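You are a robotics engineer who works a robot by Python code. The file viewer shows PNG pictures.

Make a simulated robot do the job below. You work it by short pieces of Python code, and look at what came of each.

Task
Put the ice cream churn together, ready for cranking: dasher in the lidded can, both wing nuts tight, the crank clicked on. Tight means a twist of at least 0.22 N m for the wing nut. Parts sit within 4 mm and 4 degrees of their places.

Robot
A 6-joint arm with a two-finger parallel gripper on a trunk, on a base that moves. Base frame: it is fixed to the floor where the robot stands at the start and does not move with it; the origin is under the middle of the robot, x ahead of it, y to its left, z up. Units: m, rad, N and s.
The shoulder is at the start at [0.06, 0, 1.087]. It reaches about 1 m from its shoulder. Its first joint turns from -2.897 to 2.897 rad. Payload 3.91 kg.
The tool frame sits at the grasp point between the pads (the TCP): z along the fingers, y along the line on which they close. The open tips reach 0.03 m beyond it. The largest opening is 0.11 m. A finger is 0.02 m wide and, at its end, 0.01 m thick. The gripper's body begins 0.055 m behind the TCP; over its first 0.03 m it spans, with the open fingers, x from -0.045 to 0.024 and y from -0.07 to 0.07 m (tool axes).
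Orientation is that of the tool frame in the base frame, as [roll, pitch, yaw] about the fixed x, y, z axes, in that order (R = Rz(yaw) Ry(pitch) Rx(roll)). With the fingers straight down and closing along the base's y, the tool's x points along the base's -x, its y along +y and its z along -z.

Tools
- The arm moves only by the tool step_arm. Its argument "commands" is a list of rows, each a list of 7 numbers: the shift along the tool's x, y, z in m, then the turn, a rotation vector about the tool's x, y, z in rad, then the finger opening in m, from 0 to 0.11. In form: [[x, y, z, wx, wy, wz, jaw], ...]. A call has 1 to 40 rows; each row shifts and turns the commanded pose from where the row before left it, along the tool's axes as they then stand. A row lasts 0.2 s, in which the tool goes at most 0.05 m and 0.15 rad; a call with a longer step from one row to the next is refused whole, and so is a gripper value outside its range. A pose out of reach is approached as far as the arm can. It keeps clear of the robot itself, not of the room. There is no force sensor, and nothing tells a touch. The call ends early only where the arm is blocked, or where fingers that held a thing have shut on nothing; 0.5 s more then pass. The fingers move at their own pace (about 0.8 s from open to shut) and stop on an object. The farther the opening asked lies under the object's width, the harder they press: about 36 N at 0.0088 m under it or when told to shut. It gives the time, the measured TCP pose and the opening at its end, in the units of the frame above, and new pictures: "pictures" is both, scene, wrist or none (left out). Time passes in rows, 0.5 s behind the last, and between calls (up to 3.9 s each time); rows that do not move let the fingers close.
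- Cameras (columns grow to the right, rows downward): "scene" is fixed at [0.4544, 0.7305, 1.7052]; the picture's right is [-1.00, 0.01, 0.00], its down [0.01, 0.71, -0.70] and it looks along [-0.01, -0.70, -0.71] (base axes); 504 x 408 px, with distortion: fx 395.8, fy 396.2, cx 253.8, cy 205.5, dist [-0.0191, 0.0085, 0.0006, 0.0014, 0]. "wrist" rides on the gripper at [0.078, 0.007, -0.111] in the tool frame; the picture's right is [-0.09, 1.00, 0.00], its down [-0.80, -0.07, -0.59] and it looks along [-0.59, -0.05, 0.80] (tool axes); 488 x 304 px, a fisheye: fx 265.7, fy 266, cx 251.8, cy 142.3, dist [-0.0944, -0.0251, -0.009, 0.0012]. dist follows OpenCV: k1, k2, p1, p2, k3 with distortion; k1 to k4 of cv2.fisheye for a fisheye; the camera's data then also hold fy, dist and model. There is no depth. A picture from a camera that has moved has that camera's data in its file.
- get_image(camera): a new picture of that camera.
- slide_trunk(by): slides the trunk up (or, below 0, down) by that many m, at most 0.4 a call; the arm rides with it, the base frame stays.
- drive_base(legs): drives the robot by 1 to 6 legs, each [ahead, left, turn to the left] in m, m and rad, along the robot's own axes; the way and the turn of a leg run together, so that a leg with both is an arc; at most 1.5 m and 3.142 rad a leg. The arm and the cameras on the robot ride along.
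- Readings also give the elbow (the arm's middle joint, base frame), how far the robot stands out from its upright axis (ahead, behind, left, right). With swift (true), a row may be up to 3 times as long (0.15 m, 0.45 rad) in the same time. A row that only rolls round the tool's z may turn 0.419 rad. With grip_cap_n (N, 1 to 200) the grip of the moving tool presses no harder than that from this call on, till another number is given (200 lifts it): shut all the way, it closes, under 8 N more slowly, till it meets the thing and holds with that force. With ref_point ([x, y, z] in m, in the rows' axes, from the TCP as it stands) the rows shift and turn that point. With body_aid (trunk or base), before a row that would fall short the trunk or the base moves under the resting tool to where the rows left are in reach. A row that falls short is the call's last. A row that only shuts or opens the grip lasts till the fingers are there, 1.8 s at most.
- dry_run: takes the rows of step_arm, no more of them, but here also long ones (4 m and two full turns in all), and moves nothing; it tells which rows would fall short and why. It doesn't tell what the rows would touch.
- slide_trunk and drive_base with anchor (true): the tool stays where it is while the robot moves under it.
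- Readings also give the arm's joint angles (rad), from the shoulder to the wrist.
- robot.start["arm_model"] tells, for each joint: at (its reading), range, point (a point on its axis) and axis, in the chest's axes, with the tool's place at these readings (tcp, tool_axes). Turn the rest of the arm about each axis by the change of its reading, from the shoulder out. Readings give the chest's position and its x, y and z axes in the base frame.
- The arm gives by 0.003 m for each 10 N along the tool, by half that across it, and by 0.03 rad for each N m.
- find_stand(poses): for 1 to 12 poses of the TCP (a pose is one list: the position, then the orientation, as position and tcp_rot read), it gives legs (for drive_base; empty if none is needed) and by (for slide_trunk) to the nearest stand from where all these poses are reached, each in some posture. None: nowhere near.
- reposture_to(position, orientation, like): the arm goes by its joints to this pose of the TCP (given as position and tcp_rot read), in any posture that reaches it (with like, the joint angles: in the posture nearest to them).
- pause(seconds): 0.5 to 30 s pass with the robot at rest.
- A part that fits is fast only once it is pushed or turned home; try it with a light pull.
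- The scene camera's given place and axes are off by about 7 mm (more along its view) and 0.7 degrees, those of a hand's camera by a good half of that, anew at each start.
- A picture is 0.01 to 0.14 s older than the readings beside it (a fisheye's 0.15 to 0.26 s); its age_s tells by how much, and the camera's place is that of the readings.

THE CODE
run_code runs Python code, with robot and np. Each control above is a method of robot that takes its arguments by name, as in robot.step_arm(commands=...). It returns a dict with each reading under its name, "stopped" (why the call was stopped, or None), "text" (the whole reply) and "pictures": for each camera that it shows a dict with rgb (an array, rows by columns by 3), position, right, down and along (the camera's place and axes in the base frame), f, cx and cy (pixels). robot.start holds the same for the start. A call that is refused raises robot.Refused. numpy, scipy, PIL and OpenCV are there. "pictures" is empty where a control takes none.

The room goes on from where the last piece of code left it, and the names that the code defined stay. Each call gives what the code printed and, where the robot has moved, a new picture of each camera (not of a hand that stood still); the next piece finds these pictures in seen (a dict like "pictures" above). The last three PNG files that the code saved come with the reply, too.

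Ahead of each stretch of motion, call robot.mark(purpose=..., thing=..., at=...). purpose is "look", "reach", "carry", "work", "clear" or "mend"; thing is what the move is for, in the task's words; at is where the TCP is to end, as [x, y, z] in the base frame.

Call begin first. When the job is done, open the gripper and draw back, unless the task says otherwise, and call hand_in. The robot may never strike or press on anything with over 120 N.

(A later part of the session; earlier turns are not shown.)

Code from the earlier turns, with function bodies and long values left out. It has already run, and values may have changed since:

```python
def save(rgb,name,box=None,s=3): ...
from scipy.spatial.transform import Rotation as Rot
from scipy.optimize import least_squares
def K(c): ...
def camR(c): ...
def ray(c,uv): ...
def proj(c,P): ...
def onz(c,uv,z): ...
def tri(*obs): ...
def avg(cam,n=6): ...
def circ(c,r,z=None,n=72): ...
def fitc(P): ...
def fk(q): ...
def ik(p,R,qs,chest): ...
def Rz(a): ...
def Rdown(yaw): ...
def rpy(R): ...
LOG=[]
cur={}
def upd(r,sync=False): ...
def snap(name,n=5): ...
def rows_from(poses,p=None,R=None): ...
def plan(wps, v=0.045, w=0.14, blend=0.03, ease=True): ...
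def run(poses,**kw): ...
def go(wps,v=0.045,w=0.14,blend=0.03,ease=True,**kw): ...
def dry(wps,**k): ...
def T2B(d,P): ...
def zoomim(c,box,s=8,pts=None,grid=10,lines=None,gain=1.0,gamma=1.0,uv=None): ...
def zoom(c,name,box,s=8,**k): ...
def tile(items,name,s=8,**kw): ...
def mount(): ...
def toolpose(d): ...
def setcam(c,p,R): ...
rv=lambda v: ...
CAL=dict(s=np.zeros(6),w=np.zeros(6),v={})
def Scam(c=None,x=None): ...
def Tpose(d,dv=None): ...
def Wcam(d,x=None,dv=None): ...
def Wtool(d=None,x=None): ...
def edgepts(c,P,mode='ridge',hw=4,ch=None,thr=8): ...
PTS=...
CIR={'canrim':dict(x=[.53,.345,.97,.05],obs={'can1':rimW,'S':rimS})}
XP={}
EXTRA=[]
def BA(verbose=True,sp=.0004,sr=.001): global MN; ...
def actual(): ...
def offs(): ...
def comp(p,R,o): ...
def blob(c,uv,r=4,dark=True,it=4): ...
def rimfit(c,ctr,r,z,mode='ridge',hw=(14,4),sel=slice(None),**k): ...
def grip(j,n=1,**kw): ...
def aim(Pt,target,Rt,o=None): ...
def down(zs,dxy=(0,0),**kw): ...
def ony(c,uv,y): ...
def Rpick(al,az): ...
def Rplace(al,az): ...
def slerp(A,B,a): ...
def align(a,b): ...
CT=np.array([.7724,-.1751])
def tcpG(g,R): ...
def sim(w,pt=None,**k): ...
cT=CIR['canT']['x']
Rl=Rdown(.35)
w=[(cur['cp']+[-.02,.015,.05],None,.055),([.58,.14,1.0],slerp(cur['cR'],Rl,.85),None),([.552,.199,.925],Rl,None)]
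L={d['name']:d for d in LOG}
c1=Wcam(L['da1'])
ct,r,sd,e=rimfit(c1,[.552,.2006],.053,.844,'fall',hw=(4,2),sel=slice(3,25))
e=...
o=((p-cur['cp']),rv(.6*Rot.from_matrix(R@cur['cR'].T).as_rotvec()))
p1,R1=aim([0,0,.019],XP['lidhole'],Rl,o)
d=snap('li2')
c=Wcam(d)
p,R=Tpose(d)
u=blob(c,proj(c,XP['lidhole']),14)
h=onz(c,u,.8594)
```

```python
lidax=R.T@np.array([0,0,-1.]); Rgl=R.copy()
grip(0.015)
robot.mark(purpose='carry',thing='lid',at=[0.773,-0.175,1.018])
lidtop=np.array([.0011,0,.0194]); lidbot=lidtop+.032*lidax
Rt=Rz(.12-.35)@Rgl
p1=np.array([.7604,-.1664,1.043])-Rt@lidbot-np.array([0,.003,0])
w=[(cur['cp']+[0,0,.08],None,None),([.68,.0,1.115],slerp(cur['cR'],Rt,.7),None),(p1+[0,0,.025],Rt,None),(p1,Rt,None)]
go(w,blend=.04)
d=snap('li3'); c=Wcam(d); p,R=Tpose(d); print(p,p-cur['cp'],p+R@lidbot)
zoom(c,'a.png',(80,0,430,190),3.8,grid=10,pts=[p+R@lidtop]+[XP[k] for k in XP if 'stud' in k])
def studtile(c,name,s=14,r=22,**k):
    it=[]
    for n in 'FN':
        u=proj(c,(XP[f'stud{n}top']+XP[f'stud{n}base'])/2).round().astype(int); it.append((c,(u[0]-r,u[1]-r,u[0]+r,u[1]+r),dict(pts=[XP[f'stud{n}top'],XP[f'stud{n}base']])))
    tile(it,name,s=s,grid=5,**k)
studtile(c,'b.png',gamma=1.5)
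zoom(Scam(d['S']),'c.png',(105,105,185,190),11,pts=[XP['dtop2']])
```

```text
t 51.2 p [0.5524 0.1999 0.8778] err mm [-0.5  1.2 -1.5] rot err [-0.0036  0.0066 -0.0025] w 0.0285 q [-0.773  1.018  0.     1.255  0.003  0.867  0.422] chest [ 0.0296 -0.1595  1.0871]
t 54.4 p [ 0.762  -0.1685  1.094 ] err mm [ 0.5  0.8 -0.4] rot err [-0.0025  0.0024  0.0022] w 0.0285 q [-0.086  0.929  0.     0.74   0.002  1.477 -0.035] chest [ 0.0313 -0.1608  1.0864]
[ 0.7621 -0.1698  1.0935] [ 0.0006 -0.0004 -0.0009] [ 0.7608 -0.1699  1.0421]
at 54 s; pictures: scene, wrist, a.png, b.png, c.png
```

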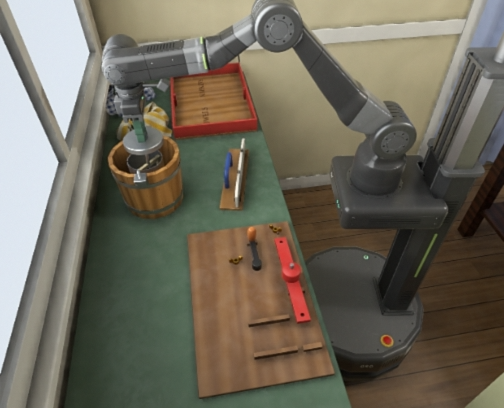

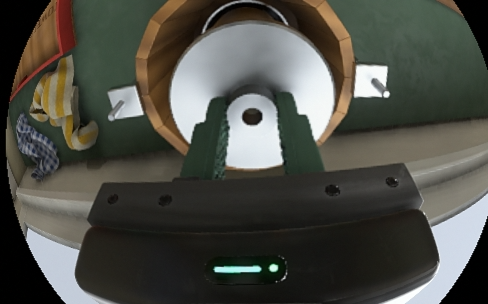

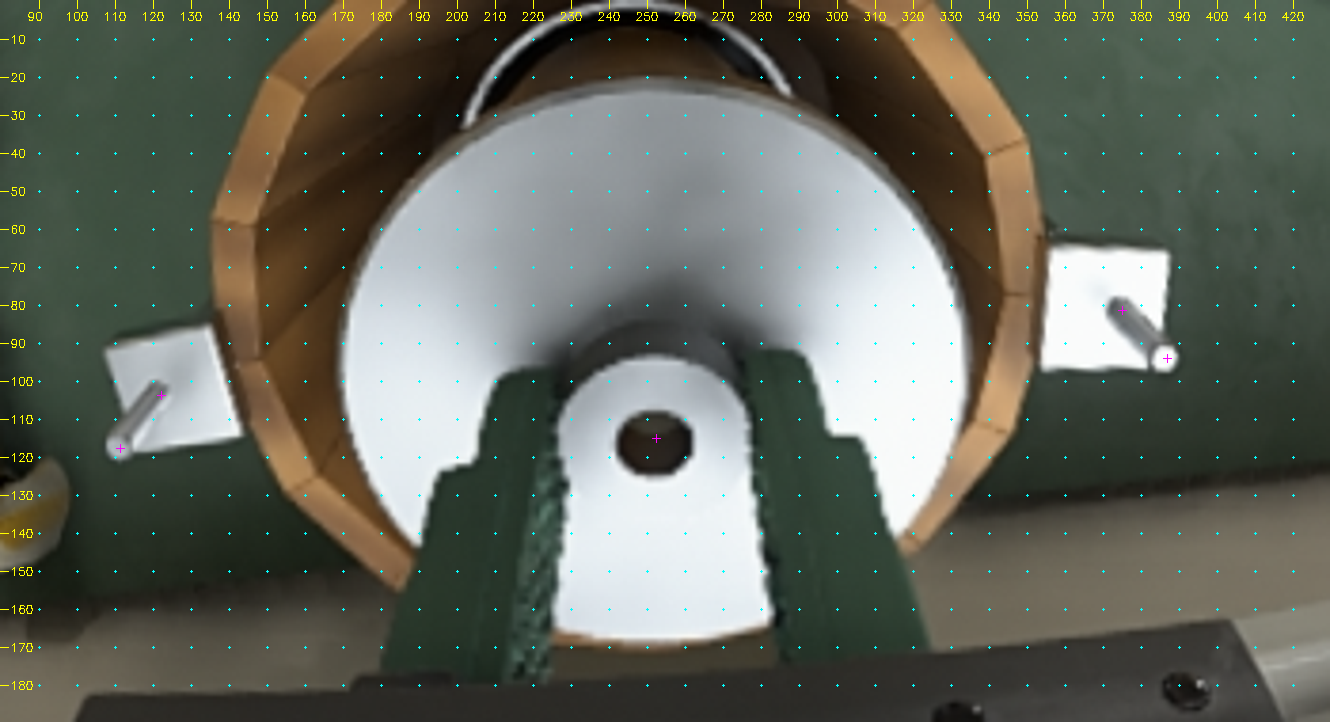

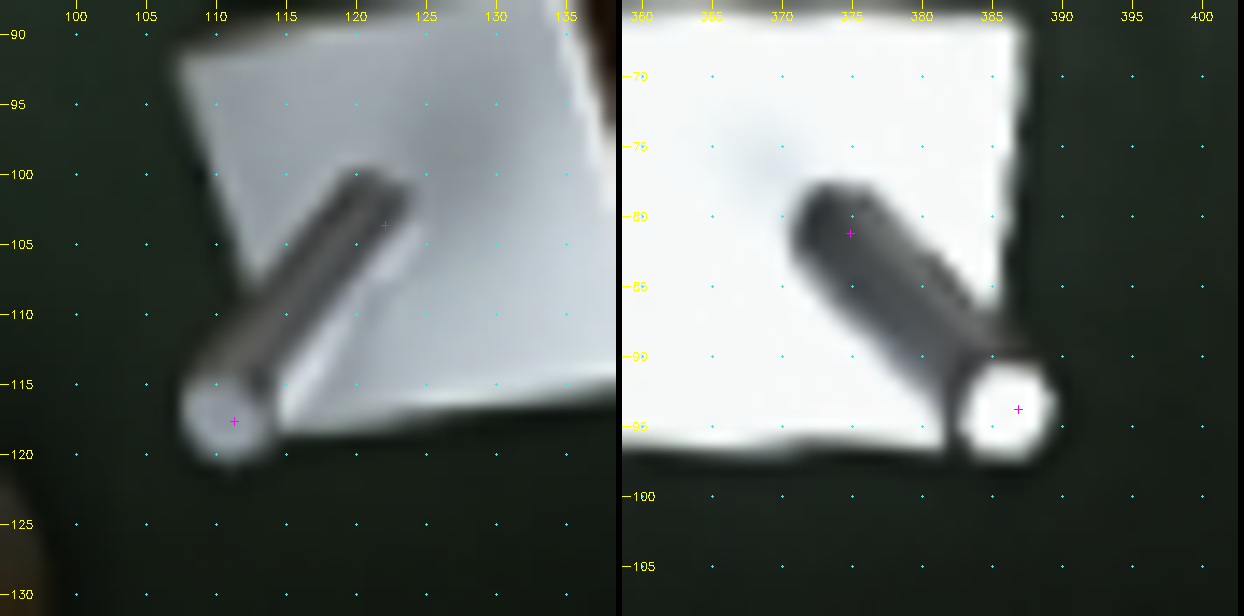

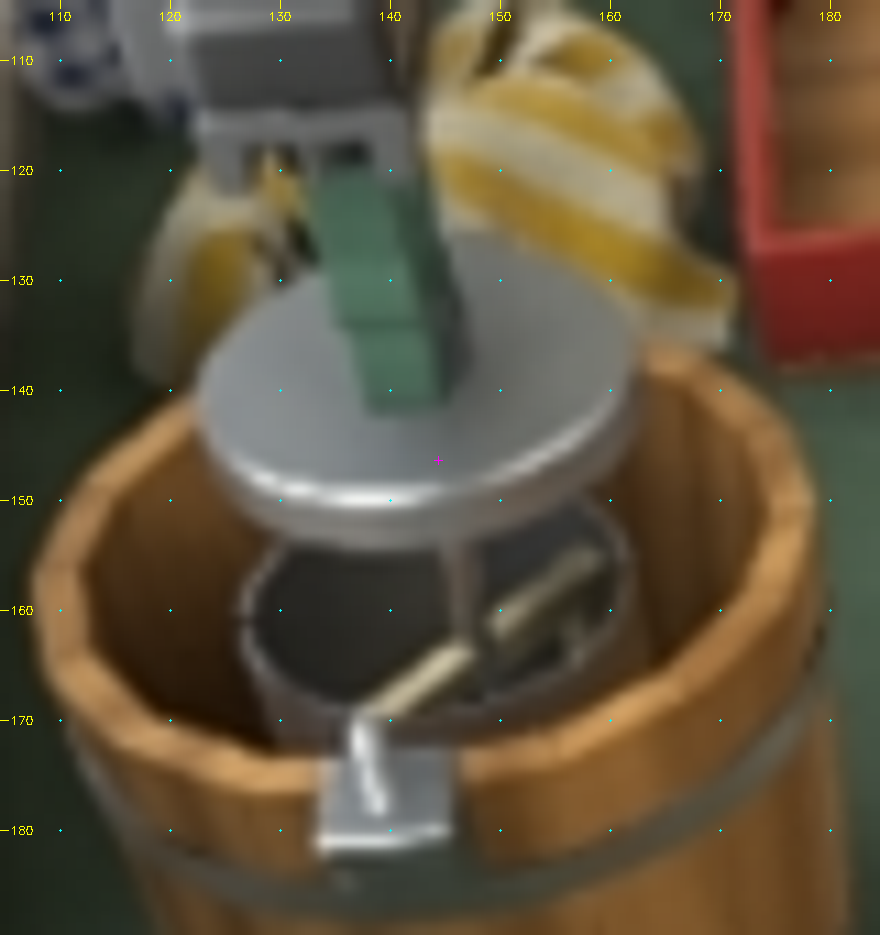

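```python
def loc(d,obs,sp=.001,sr=.0015,add=True):
    ks=list(obs); P=np.array([XP[k] for k in ks]); U=np.array([obs[k] for k in ks])
    s=least_squares(lambda x:np.r_[x[:3]/sp,x[3:]/sr,(proj(Wcam(d,None,x),P)-U).ravel()/.3],np.zeros(6),x_scale=1e-3)
    CAL['v'][d['name']]=s.x; print('loc',(s.x*1000).round(1),'res px',(s.fun[6:]*.3).round(1))
    if add:
        for k in ks: PTS[k][d['name']]=tuple(obs[k])
    return Tpose(d)
p,R=loc(d,dict(studFtop=(110.7,117.4),studNtop=(386.0,93.9),studFbase=(121.3,103.2),studNbase=(374.3,81.3)))
u=blob(c,(252,116.3),14); lidtop=onz(Wtool(),u,.0194); lidbot=lidtop+.032*lidax; print(lidtop,p+R@lidbot)
dxy=(XP['dtop2']-(p+R@lidbot))[:2]; print(dxy)
down([.006,.016,.026,.034],dxy)
d=snap('li4'); c=Wcam(d); p,R=Tpose(d); print(p,p-cur['cp'],p+R@lidtop)
zoom(c,'a.png',(80,0,430,190),3.8,grid=10,pts=[XP['dtop2']]+[XP[k] for k in XP if 'stud' in k])
zoom(Scam(d['S']),'c.png',(105,105,185,190),11,pts=[XP['dtop2']])
```

```text
loc [ 0.   0.7  0.  -0.3 -0.2  1.2] res px [-0.1 -0.   0.1 -0.1  0.2  0.2 -0.1 -0.1]
[ 0.0003 -0.0003  0.0194] [ 0.7616 -0.1695  1.0422]
[-0.0012  0.0031]
t 55.6 p [ 0.761  -0.1652  1.0592] err mm [ 0.7  1.1 -1.2] rot err [-0.0025  0.0024  0.0022] w 0.0285 q [-0.093  0.951  0.     0.789  0.002  1.405 -0.028] chest [ 0.0313 -0.161   1.0864]
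[ 0.7607 -0.1653  1.0603] [ 0.0004  0.001  -0.0001] [ 0.7604 -0.1657  1.0409]
at 56 s; pictures: scene, wrist, a.png, c.png
```

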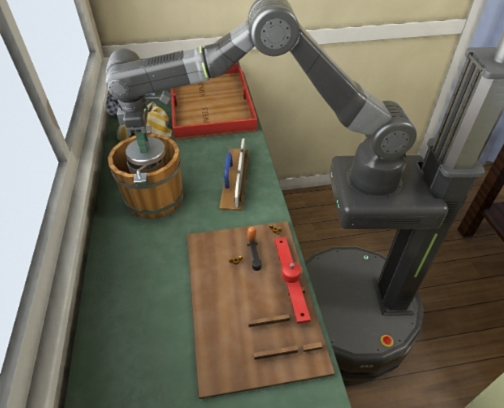

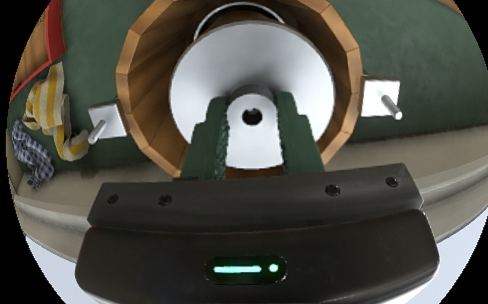

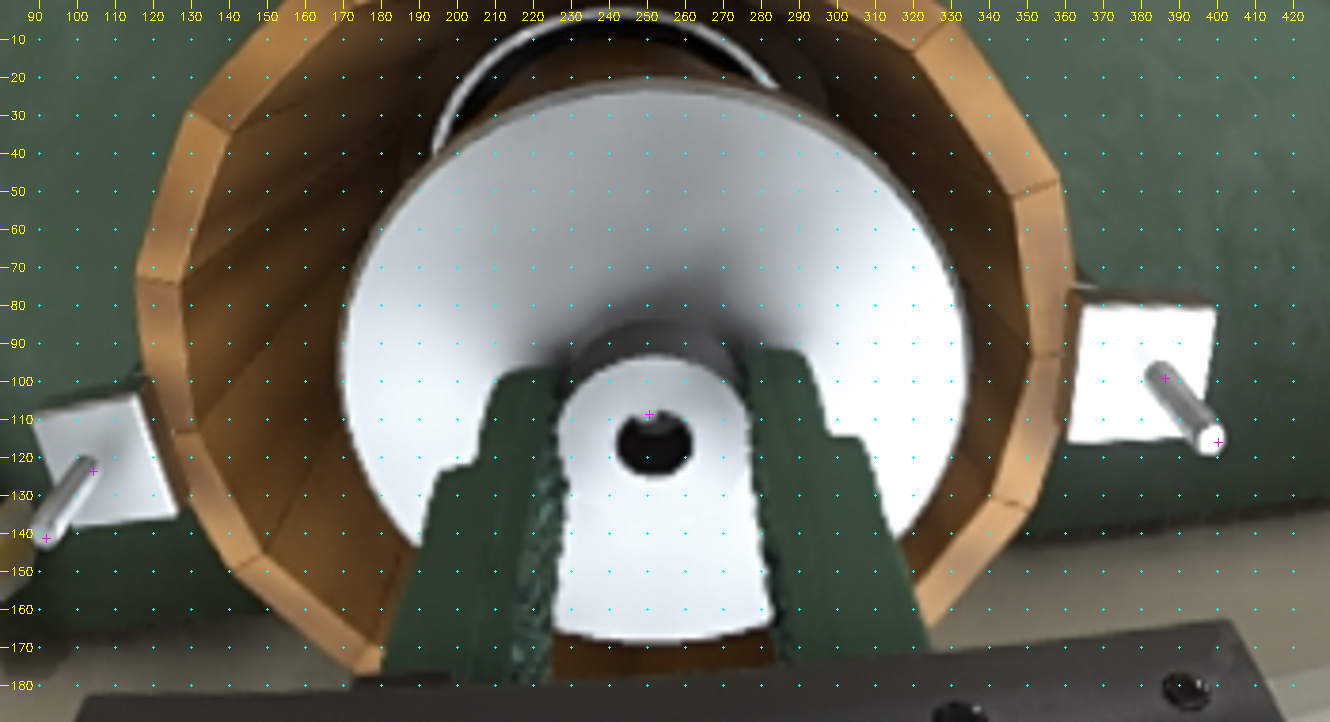

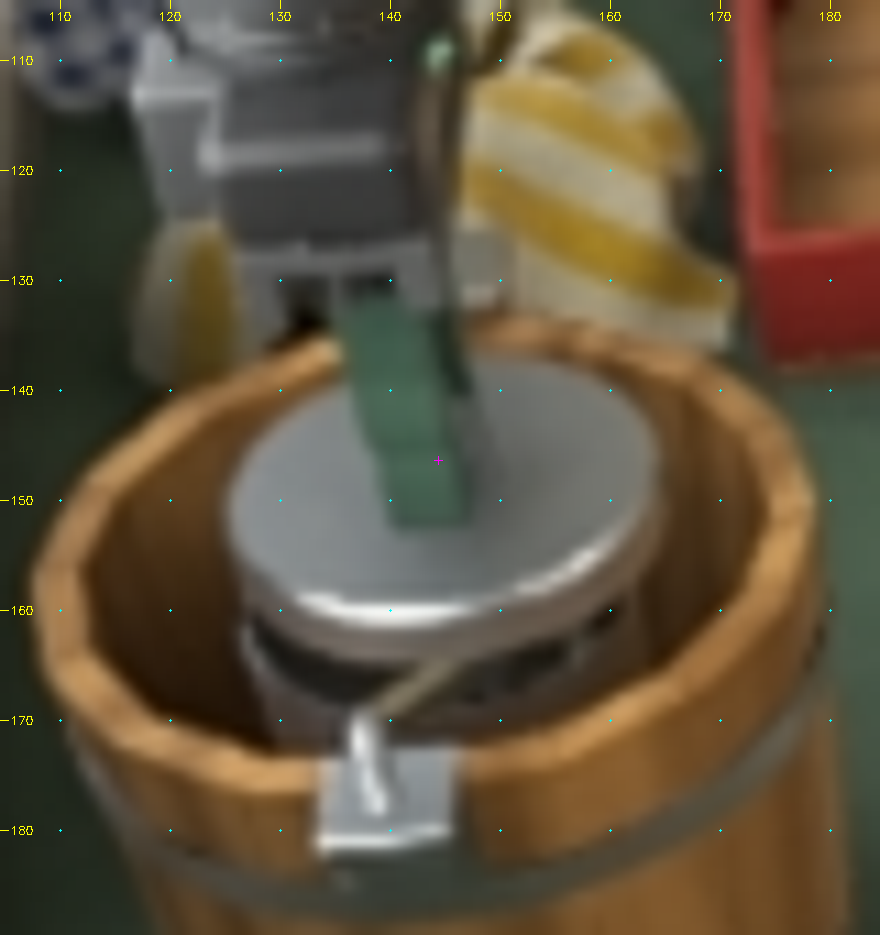

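```python
p,R=loc(d,dict(studFtop=(91.5,140.5),studNtop=(398.3,115.5)),add=False)
dxy=CIR['canT']['x'][:2]-(p+R@lidbot)[:2]; print(dxy)
p0=cur['cp'].copy()
run([(p0+np.r_[dxy*a,-z],cur['cR'],cur['jaw']) for a,z in((.3,.003),(.7,.008),(1,.014),(1,.022))])
d=snap('li5'); c=Wcam(d); p,R=Tpose(d); print(p,p-cur['cp'],p+R@lidbot)
zoom(c,'a.png',(60,0,450,190),3.5,grid=10,pts=[XP[k] for k in XP if 'stud' in k])
studtile(c,'b.png',gamma=1.5,r=26,s=12)
zoom(Scam(d['S']),'c.png',(105,105,185,190),11)
```

```text
loc [-0.3  1.   1.  -0.1 -0.   0.5] res px [-0.   0.1  0.1 -0.1]
[ 0.0127 -0.0112]
t 56.9 p [ 0.7732 -0.1772  1.0379] err mm [ 0.2  0.3 -0.5] rot err [-0.0025  0.0024  0.0022] w 0.0285 q [-0.073  1.     0.     0.757  0.002  1.388 -0.049] chest [ 0.0315 -0.1609  1.0864]
[ 0.7725 -0.1755  1.0381] [-0.0006  0.002  -0.0003] [ 0.772  -0.1759  0.9867]
at 57 s; pictures: scene, wrist, a.png, b.png, c.png
```

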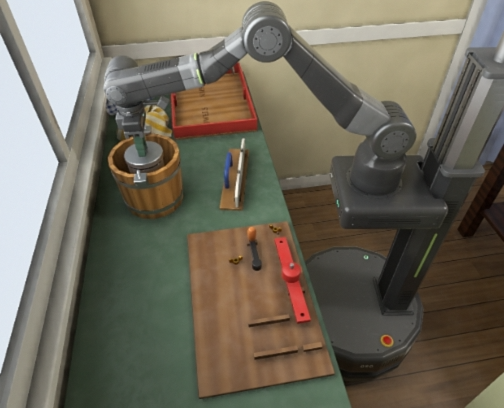

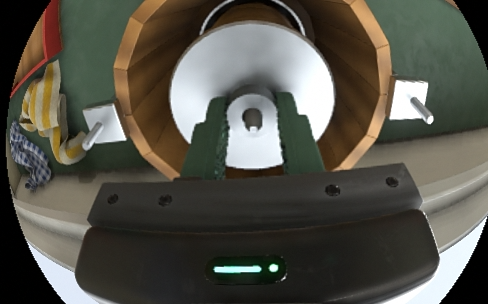

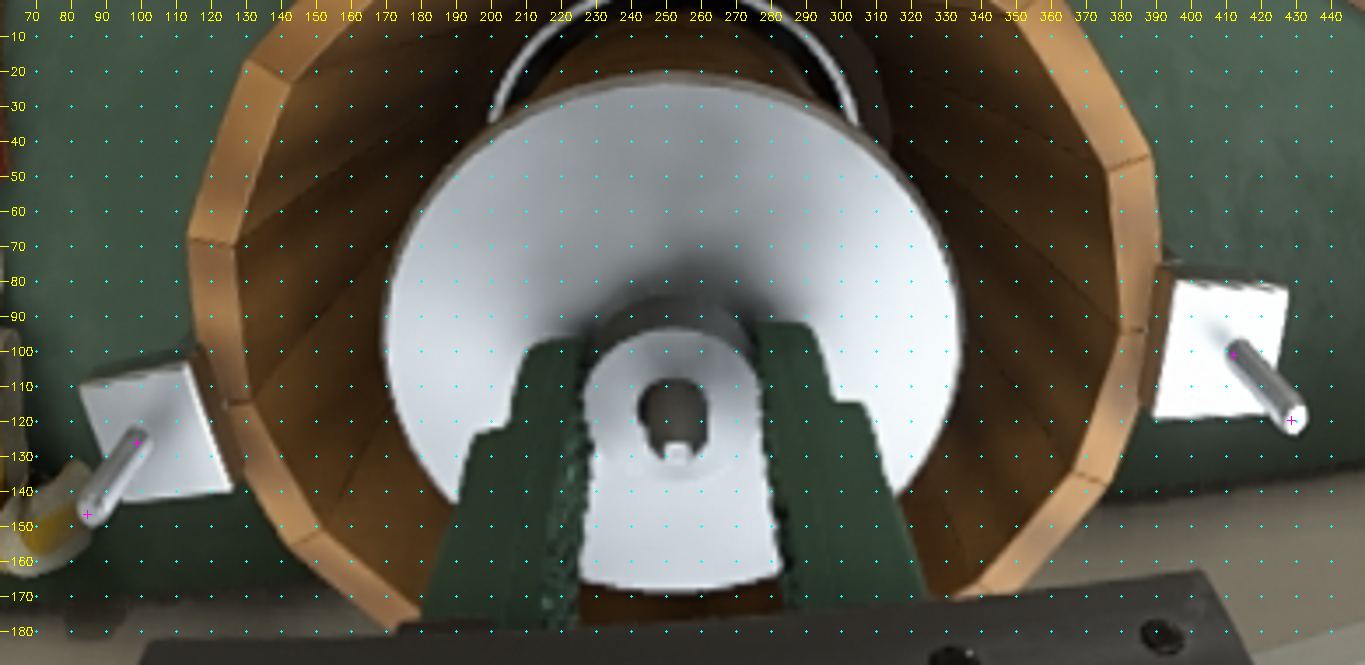

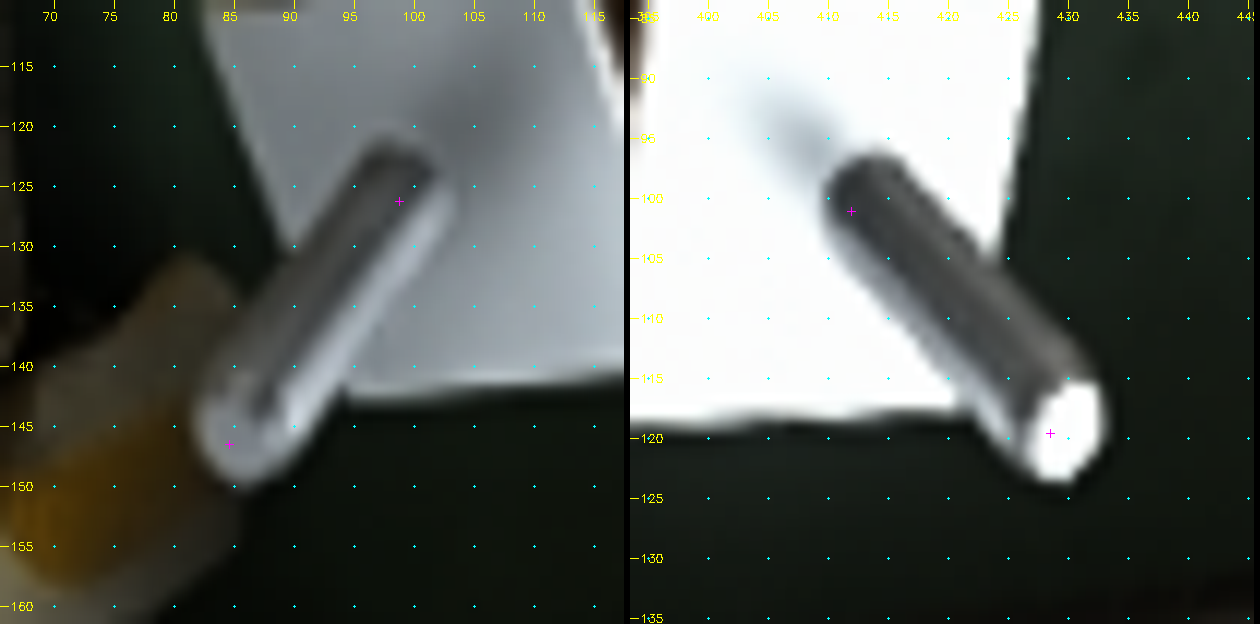

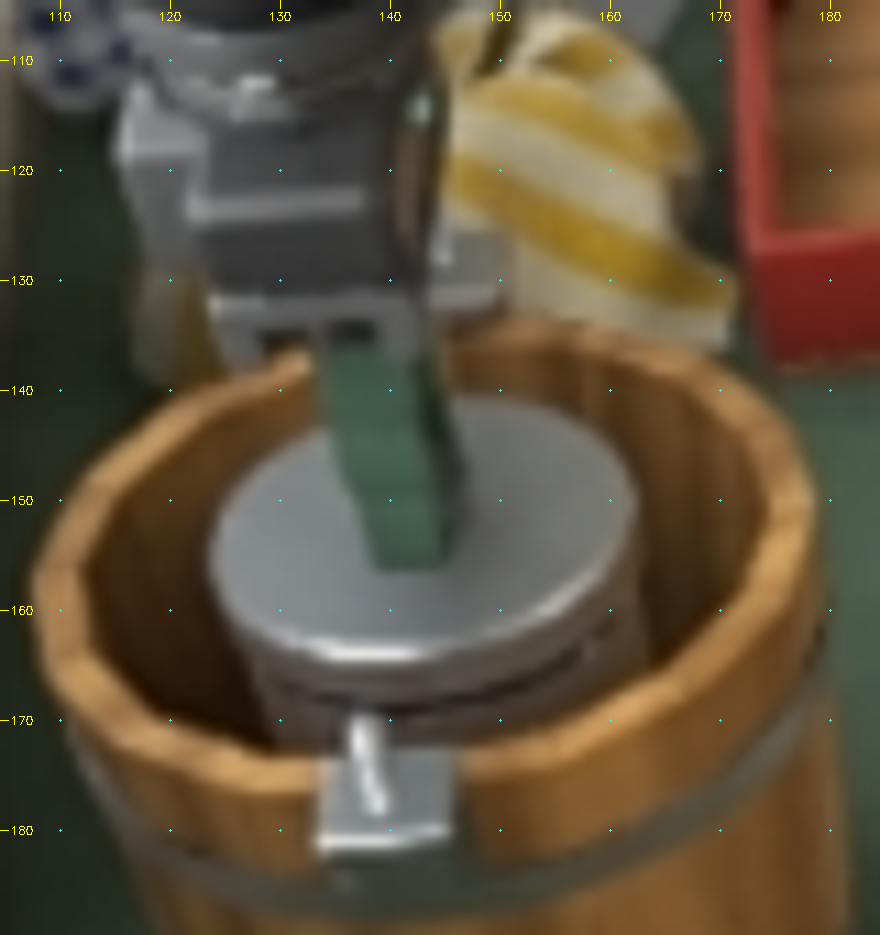

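```python
p,R=loc(d,dict(studFtop=(85.3,146.0),studNtop=(429.7,119.4),studFbase=(99.0,125.3),studNbase=(413.5,100.8)))
dxy=CIR['canT']['x'][:2]-(p+R@lidbot)[:2]; print(dxy,p+R@lidbot)
down([.004,.01,.016,.021,.025],dxy*.8)
d=snap('li6'); c=Wcam(d); p,R=Tpose(d); print(p,p-cur['cp'],p+R@lidbot,p+R@lidtop)
zoom(c,'a.png',(60,0,470,190),3.4,grid=10,pts=[XP[k] for k in XP if 'stud' in k]+[p+R@lidtop])
zoom(Scam(d['S']),'c.png',(105,105,185,190),11)
```

```text
loc [ 0.7 -0.9 -0.3 -0.6 -0.4  0.8] res px [-0.3 -0.1  0.2 -0.1  0.3  0.3 -0.3 -0. ]
[0.     0.0009] [ 0.7727 -0.1768  0.9864]
t 58.0 p [ 0.7739 -0.1757  1.0184] err mm [0.8 1.  5. ] rot err [-0.0026  0.0034  0.0052] w 0.0284 q [-0.075  1.021  0.     0.777  0.002  1.347 -0.045] chest [ 0.0306 -0.1604  1.0875]
[ 0.7739 -0.1737  1.0185] [0.0008 0.0031 0.0051] [ 0.7734 -0.174   0.9671] [ 0.7735 -0.174   0.9991]
at 58 s; pictures: scene, wrist, a.png, c.png
```

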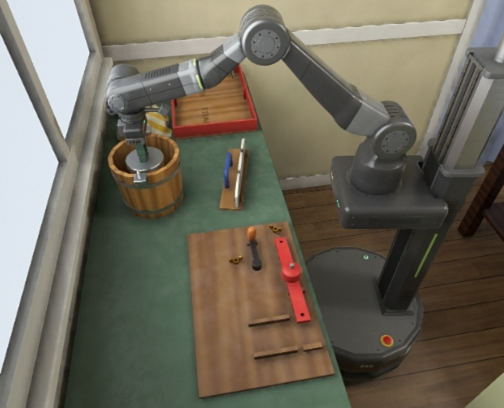

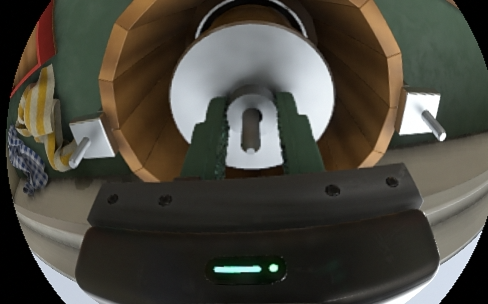

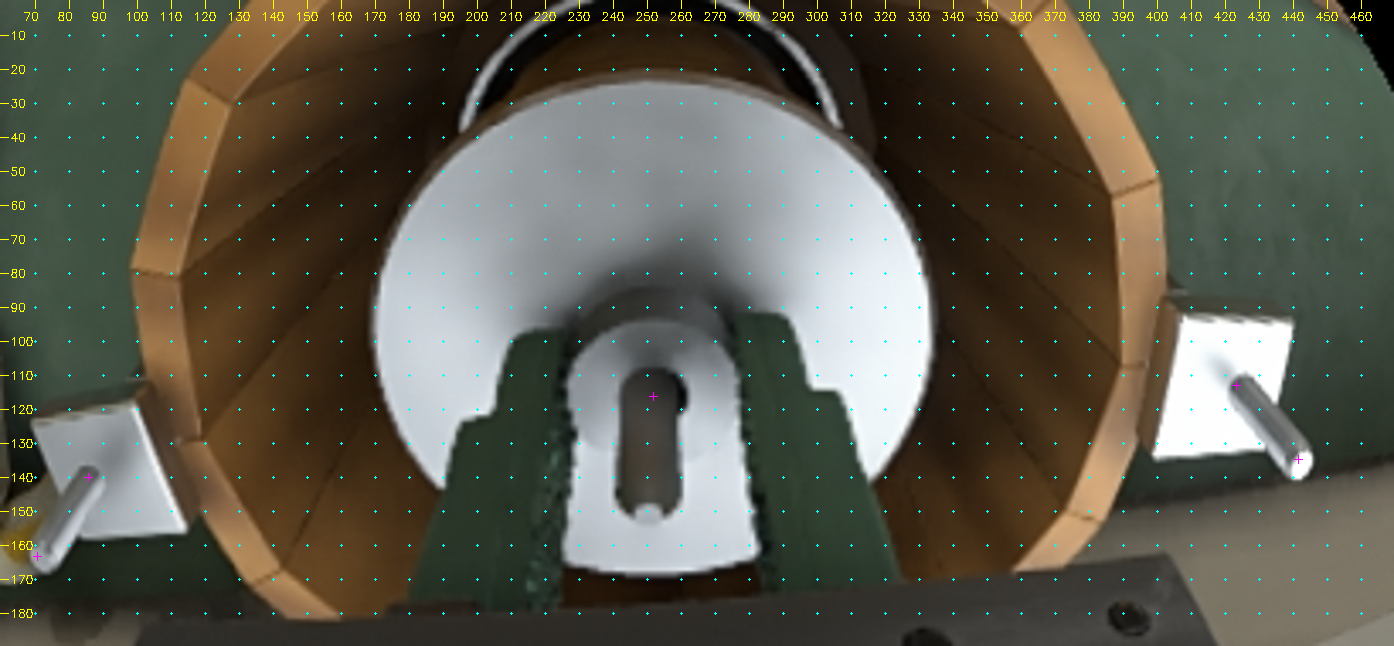

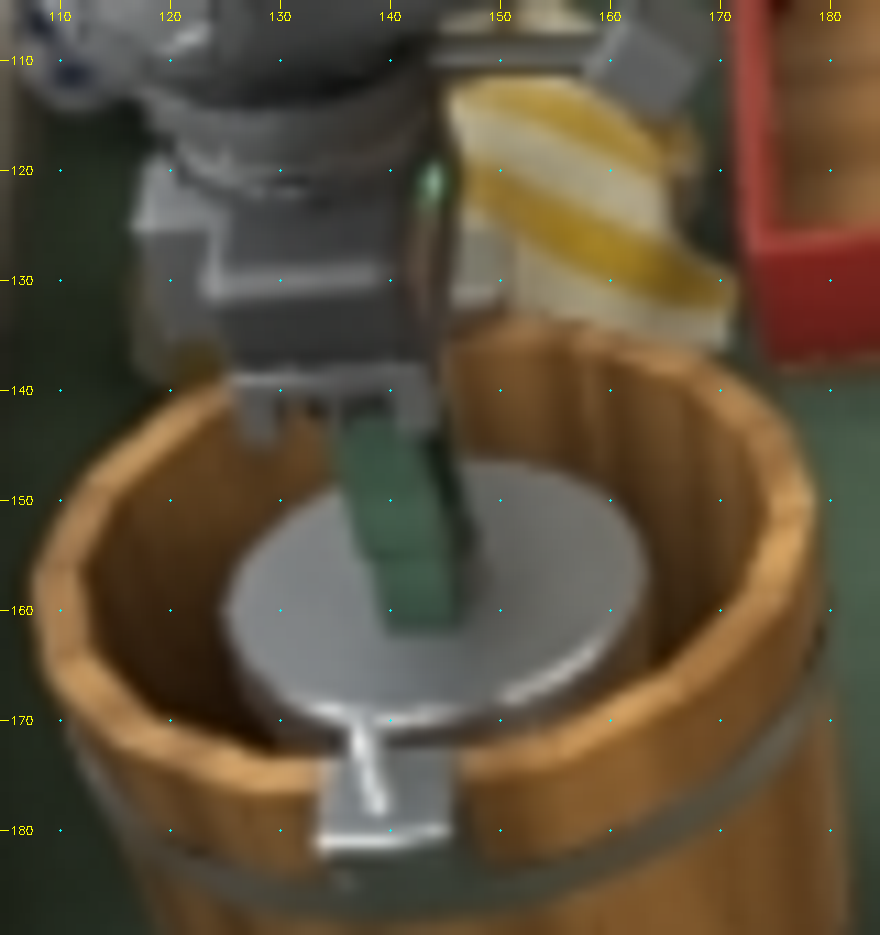

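```python
robot.mark(purpose='clear',thing='lid',at=[0.773,-0.175,1.08])
p0=cur['cp']+[0,0,.0045]; R_=cur['cR']
run([(p0,R_,cur['jaw']),(p0,R_,.05)]+[(p0+[0,0,z],R_,.075) for z in(.015,.045,.066)])
d=snap('li7'); c=Wcam(d); p,R=Tpose(d); print(p,p-cur['cp'])
zoom(c,'a.png',(80,0,430,190),3.8,grid=10,pts=[XP[k] for k in XP if 'stud' in k]+[[*CT,1.033]],lines=[circ([*CT,.985],.053)])
studtile(c,'b.png',gamma=1.5)
```

```text
t 60.0 p [ 0.7718 -0.1751  1.0847] err mm [-1.3  1.6  0.8] rot err [-0.0028  0.0054 -0.0048] w 0.0746 q [-0.077  0.965  0.     0.695  0.002  1.487 -0.037] chest [ 0.0316 -0.1615  1.0857]
[ 0.7731 -0.1745  1.0841] [0.     0.0023 0.0002]
at 60 s; pictures: scene, wrist, a.png, b.png
```

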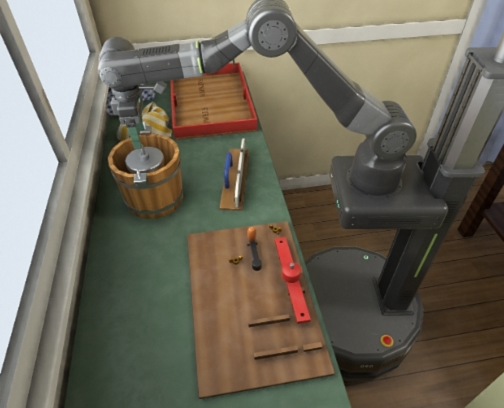

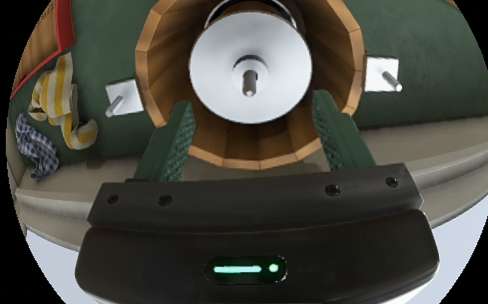

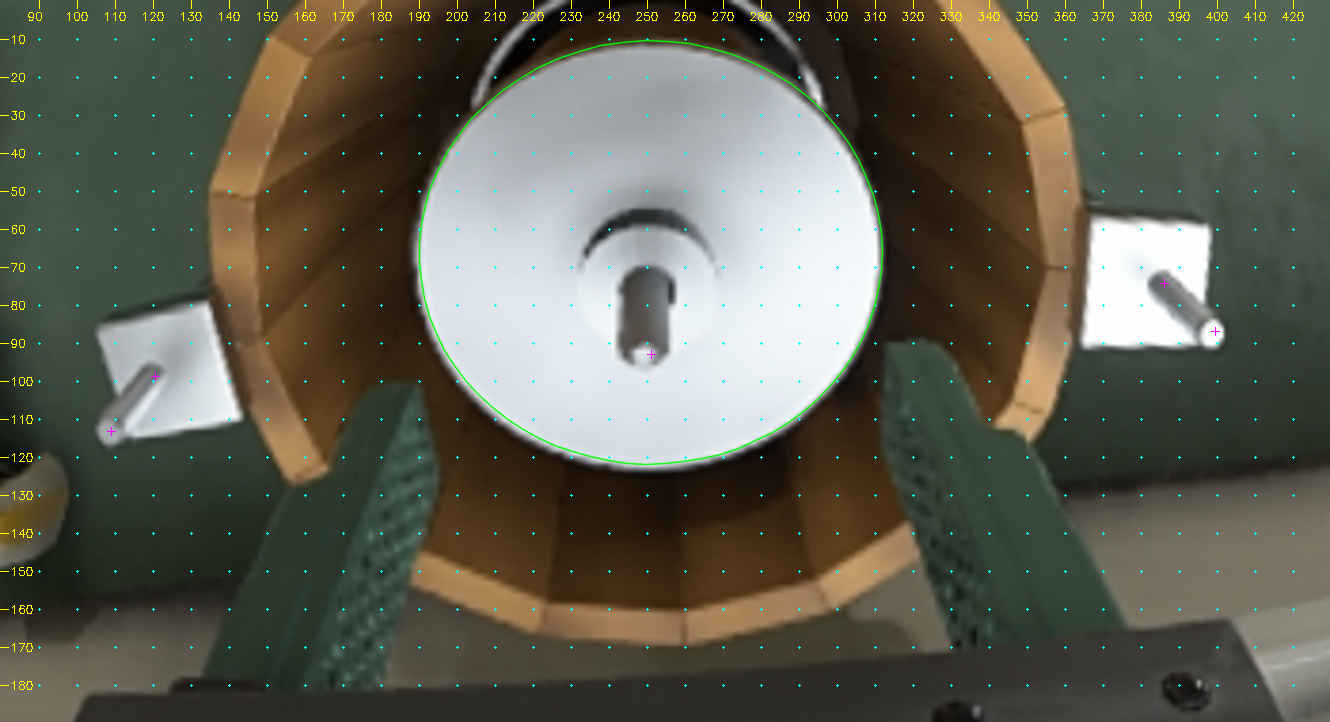

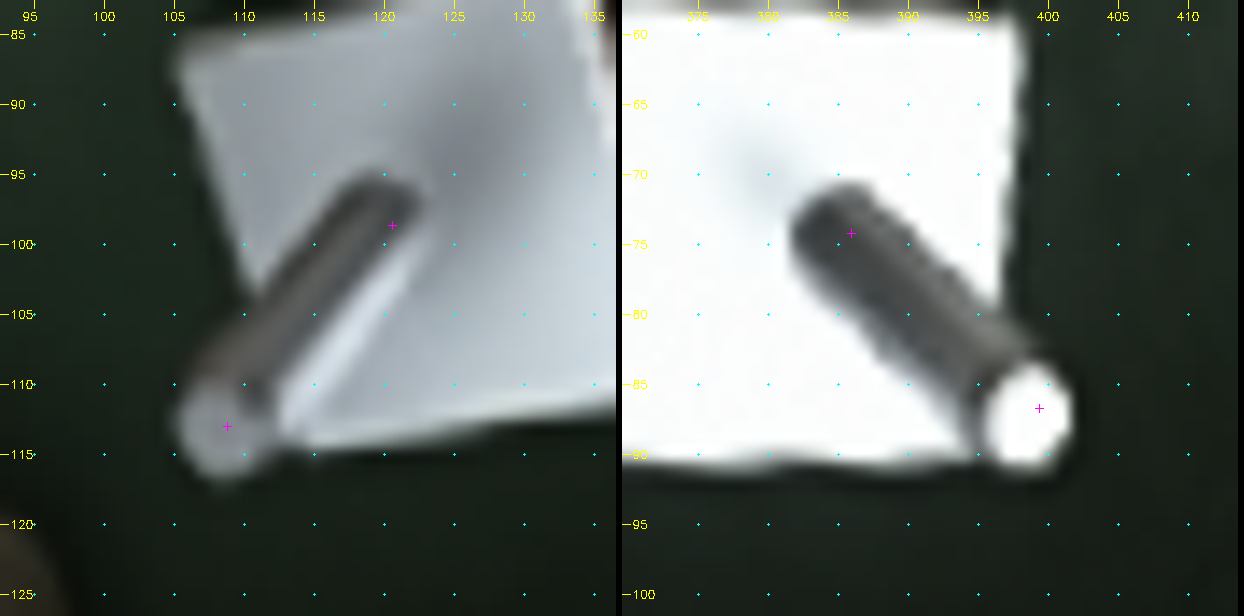

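```python
p,R=loc(d,dict(studFtop=(108.2,113.2),studNtop=(398.6,87.3),studFbase=(119.7,98.5),studNbase=(385.3,74.4)))
print('shaft top',onz(Wcam(d),(249.2,93.5),1.033))
h1,h2=XP['hole1'],XP['hole2']; by=(h2-h1)/np.linalg.norm(h2-h1); bx=np.cross(by,[0,0,-1.]); bx/=np.linalg.norm(bx); Rb=np.c_[bx,by,np.cross(bx,by)]; bc=(h1+h2)/2; print(Rb,bc)
robot.mark(purpose='reach',thing='gear frame',at=(bc-.034*Rb[:,2]).round(4).tolist())
w=[([.60,-.04,1.085],None,.075),(bc-.12*Rb[:,2]+[.02,-.015,0],Rb,None),(bc-.085*Rb[:,2]-[0,.002,0],Rb,None)]
dry(w); go(w,blend=.06)
d=snap('br1'); c=Wcam(d); p,R=Tpose(d); print(p,p-cur['cp'])
zoom(c,'a.png',(50,0,450,190),3.4,grid=10,pts=[XP[k] for k in('hole1','hole2','stub','nut1','nut2','crankhub')])
```

```text
loc [-0.2  0.7 -0.1 -0.3 -0.3  1.2] res px [-0.1 -0.1  0.1 -0.3  0.2  0.2 -0.   0.1]
shaft top [ 0.7727 -0.1757  1.033 ]
[[-0.9872 -0.1596 -0.0056]
 [-0.1597  0.9866  0.0348]
 [-0.      0.0353 -0.9994]] [0.3612 0.1443 0.8503]
14 every row is in reach
t 63.9 p [0.3634 0.142  0.9347] err mm [ 1.8  2.7 -0.6] rot err [-0.0031  0.0025 -0.0028] w 0.0746 q [-0.984  0.654  0.     1.833  0.038  0.632  0.794] chest [ 0.0295 -0.159   1.087 ]
[0.364  0.1429 0.9353] [0.0024 0.0035 0.    ]
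at 64 s; pictures: scene, wrist, a.png
```

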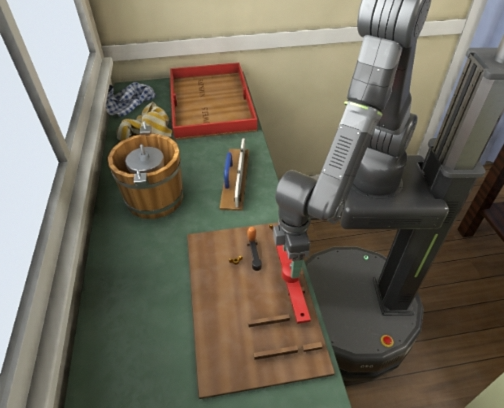

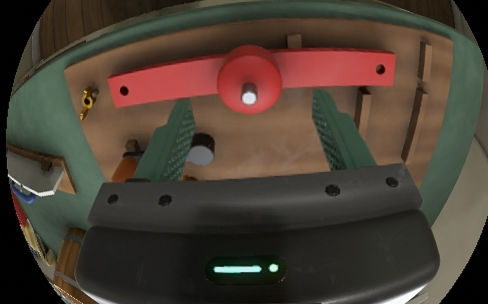

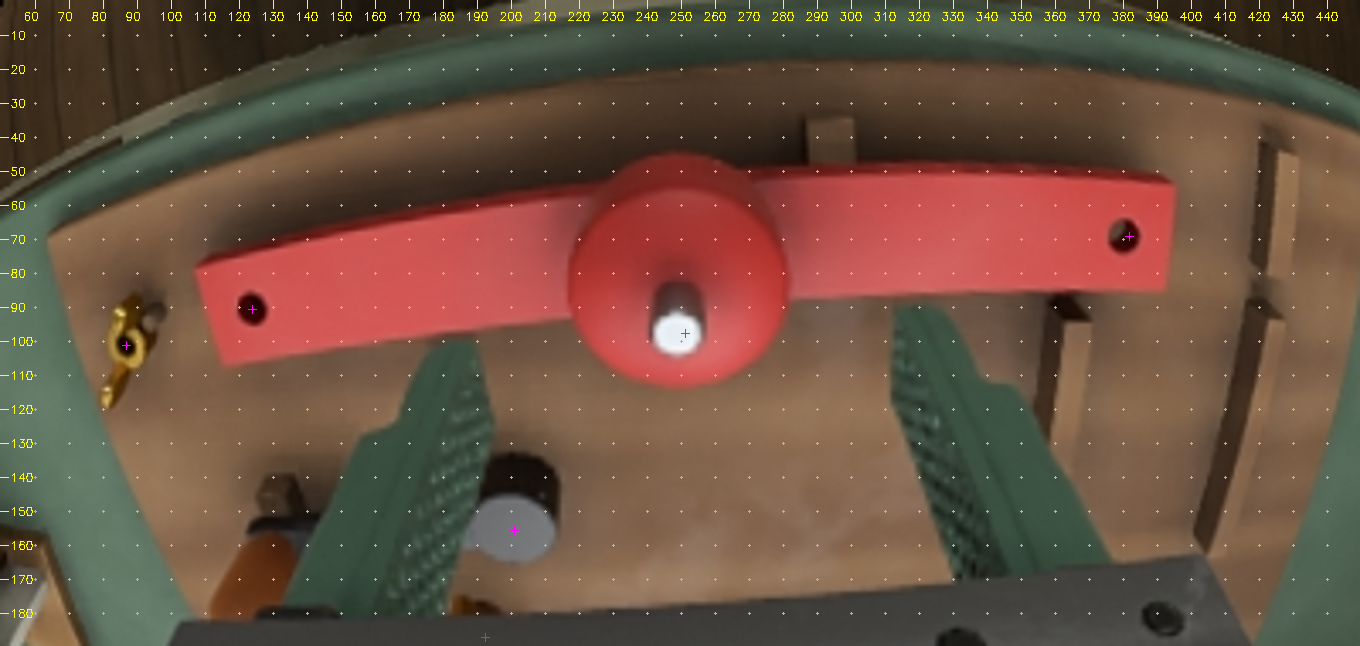

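```python
L={d['name']:d for d in LOG}
PTS['hole1']['br1']=tuple(blob(c,(123.7,90.5),7)); PTS['hole2']['br1']=(380.2,69.0); PTS['stub']['br1']=tuple(blob(c,(248.8,97.5),10,dark=False))
PTS['nut1']['br1']=tuple(blob(c,(86.7,101.5),4.5)); PTS['boardA']['br1']=(63.6,68.7); PTS['crankhub']['br1']=(199.8,155.2)
print({k:PTS[k]['br1'] for k in PTS if 'br1' in PTS[k]})
EXTRA.append(lambda P,C:(np.linalg.norm(P['hole1']-P['hole2'])-np.linalg.norm(P['studNbase']-P['studFbase']))/.0001)
BA(sp=.0008,sr=.0012); print(CAL['v']['br1'])
c=Wcam(d)
tile([(c,(70,75,135,125),dict(pts=[XP['hole1']])),(c,(365,55,395,85),dict(pts=[XP['hole2']]))],'a.png',s=14,grid=5,gamma=.8)
```

```text
{'boardA': (63.6, 68.7), 'hole1': (np.float64(123.6763927151797), np.float64(90.4379513906028)), 'hole2': (380.2, 69.0), 'nut1': (np.float64(86.50662257098845), np.float64(101.06551927402332)), 'crankhub': (199.8, 155.2), 'stub': (np.float64(248.7292628218649), np.float64(97.93600752054014))}
br1 {} rms 0.09
can1 {} rms 0.16
can3 {} rms 0.1
can4 {} rms 0.05
can5 {} rms 0.09
can6 {} rms 0.08
da1 {} rms 0.1
da5 {} rms 0.08
da6 {} rms 0.12
da8 {} rms 0.03
driven {} rms 0.22
li1 {} rms 0.32
li3 {} rms 0.09
li5 {} rms 0.18
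li7 {} rms 0.12
start {} rms 0.15
tub1 {} rms 0.25
tub2 {} rms 0.28
tub5 {} rms 0.12
S {} rms 0.18
TW [[0.9, -0.9], [0.7, 0.4], [-0.6, -0.3], [-0.7, 0.4]]
TS [[-0.3, -0.1], [0.0, -0.5], [0.1, -0.4], [0.2, -0.2], [-0.0, 0.2], [0.3, 0.2]]
canrim can1 mean -0.03 sd 0.18
canrim S mean 0.03 sd 0.11
canrim3 can3 mean 0.02 sd 0.12
lid can1 mean -0.01 sd 0.14
lid can3 mean 0.06 sd 0.21
lid li1 mean -0.02 sd 0.19
lid da1 mean -0.01 sd 0.17
seat tub1 mean -0.01 sd 0.25
ring tub1 mean -0.0 sd 0.17
tubrim tub1 mean 0.01 sd 0.26
canT tub5 mean -0.02 sd 0.11
canT da6 mean -0.05 sd 0.13
canT da8 mean 0.06 sd 0.16
scene [ 0.0025  0.0012  0.001   0.0017 -0.0041  0.0007] [0.002  0.0012 0.0025 0.0021 0.0019 0.0011]
wrist [ 0.0017 -0.0005 -0.0034 -0.0053  0.001  -0.0004] [0.0004 0.0004 0.0005 0.0011 0.0016 0.001 ] [ 0.0781  0.0067 -0.1113]
boardA [ 0.3547 -0.0644  0.8273] [0.6 0.8 0.8]
boardB [ 0.6489 -0.0153  0.8273] [0.7 0.7 0.8]
hole1 [0.3797 0.0294 0.846 ] [0.6 0.6 1. ]
hole2 [0.3426 0.2587 0.8543] [0.5 0.6 0.8]
lidhole [0.5521 0.2004 0.8591] [0.4 0.4 0.7]
nut2 [0.5055 0.0866 0.8387] [0.5 0.9 1. ]
nut1 [ 0.3929 -0.0252  0.8387] [0.7 0.8 0.9]
crankhub [0.4482 0.101  0.8501] [0.6 0.6 0.9]
dc2 [0.4698 0.2533 0.8553] [0.5 0.6 0.7]
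studNtop [ 0.7579 -0.0598  1.0346] [0.4 0.4 0.7]
studNbase [ 0.7579 -0.0598  1.0092] [0.4 0.4 0.7]
studFtop [ 0.7862 -0.2904  1.0345] [0.5 0.5 0.7]
studFbase [ 0.7861 -0.2905  1.0092] [0.5 0.5 0.7]
dc1 [0.38   0.2392 0.8556] [0.6 0.8 0.8]
dashtop [0.4348 0.1851 0.8507] [0.5 0.8 0.9]
dashbot [0.4038 0.3757 0.8518] [0.6 0.9 0.9]
stub [0.3614 0.1424 0.8964] [0.5 0.5 0.7]
dtop2 [ 0.7602 -0.1664  1.0316] [0.7 0.6 1.7]
canrim [0.528  0.3481 0.9772 0.0501] [0.6 0.5 0.9 0.2]
canrim3 [0.5257 0.3547 0.9772 0.0501] [0.6 0.6 0.9 0.2]
lid [0.5521 0.2005 0.8453 0.053 ] [0.4 0.4 0.7 0.2]
seat [ 0.772  -0.1752  0.831   0.0538] [0.5 0.4 2.5 0.4]
ring [ 0.772  -0.1752  0.8513  0.0621] [0.5 0.4 2.3 0.4]
tubrim [ 0.772  -0.1751  0.9974  0.1021] [0.5 0.4 1.6 0.5]
canT [ 0.7726 -0.1759  0.9813  0.0501] [0.5 0.4 0.9 0.2]
[-0.0004  0.0006  0.0007 -0.0001  0.0001 -0.    ]
at 64 s; pictures: a.png
```

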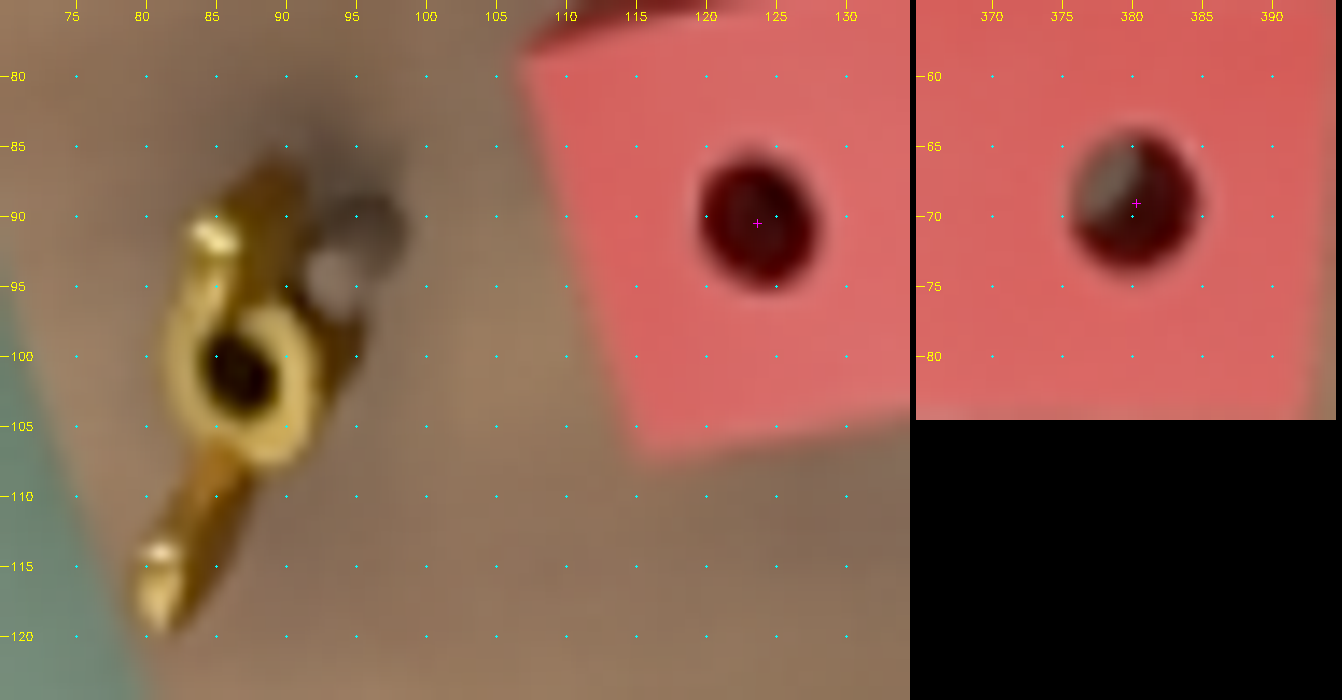

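```python
h1,h2=XP['hole1'].copy(),XP['hole2'].copy(); by=(h2-h1)/np.linalg.norm(h2-h1); bx=np.cross(by,[0,0,-1.]); bx/=np.linalg.norm(bx); Rb=np.c_[bx,by,np.cross(bx,by)]; bc=(h1+h2)/2
def ofs(d,k=.6):
    p,R=Tpose(d); return (p-cur['cp']),rv(k*Rot.from_matrix(R@cur['cR'].T).as_rotvec())
o=ofs(d); print(o[0])
p1,R1=aim([0,0,.035],bc,Rb,o)
go([(p1+[0,0,.02],R1,.072),(p1,R1,.072)],v=.017,blend=.01)
d=snap('br2'); c=Wcam(d)
def holeu(c,uv,r=8):
    cc=dict(c); cc['rgb']=np.repeat(np.maximum(c['rgb'][:,:,:1],130),3,2); return blob(cc,uv,r)
ob=dict(hole1=holeu(c,proj(c,h1)),hole2=holeu(c,proj(c,h2)),stub=blob(c,proj(c,XP['stub']),14,dark=False))
p,R=loc(d,ob); print(ob,p-cur['cp'],R.T@(bc-p),Rot.from_matrix(R.T@Rb).as_rotvec())
zoom(Wcam(d),'a.png',(40,0,460,190),3.2,grid=10,pts=[XP[k] for k in('hole1','hole2','stub','nut1','crankhub')])
```

```text
[0.002  0.004  0.0006]
t 65.1 p [0.3584 0.1418 0.8817] err mm [-0.9  3.1 -2.8] rot err [-0.0015  0.0018 -0.0024] w 0.0717 q [-0.99   0.777  0.     1.855  0.056  0.485  0.78 ] chest [ 0.0296 -0.1587  1.087 ]
loc [ 0.2 -0.4  3.   0.5  0.3 -0.6] res px [-0.1 -0.1  0.2  0.1 -0.   0.1]
{'hole1': array([103.2661, 123.0654]), 'hole2': array([407.2642,  98.5302]), 'stub': array([253.7212, 149.3923])} [0.0007 0.0033 0.0015] [-0.0014  0.0004  0.0359] [ 0.0009 -0.0016 -0.0032]
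at 65 s; pictures: scene, wrist, a.png
```

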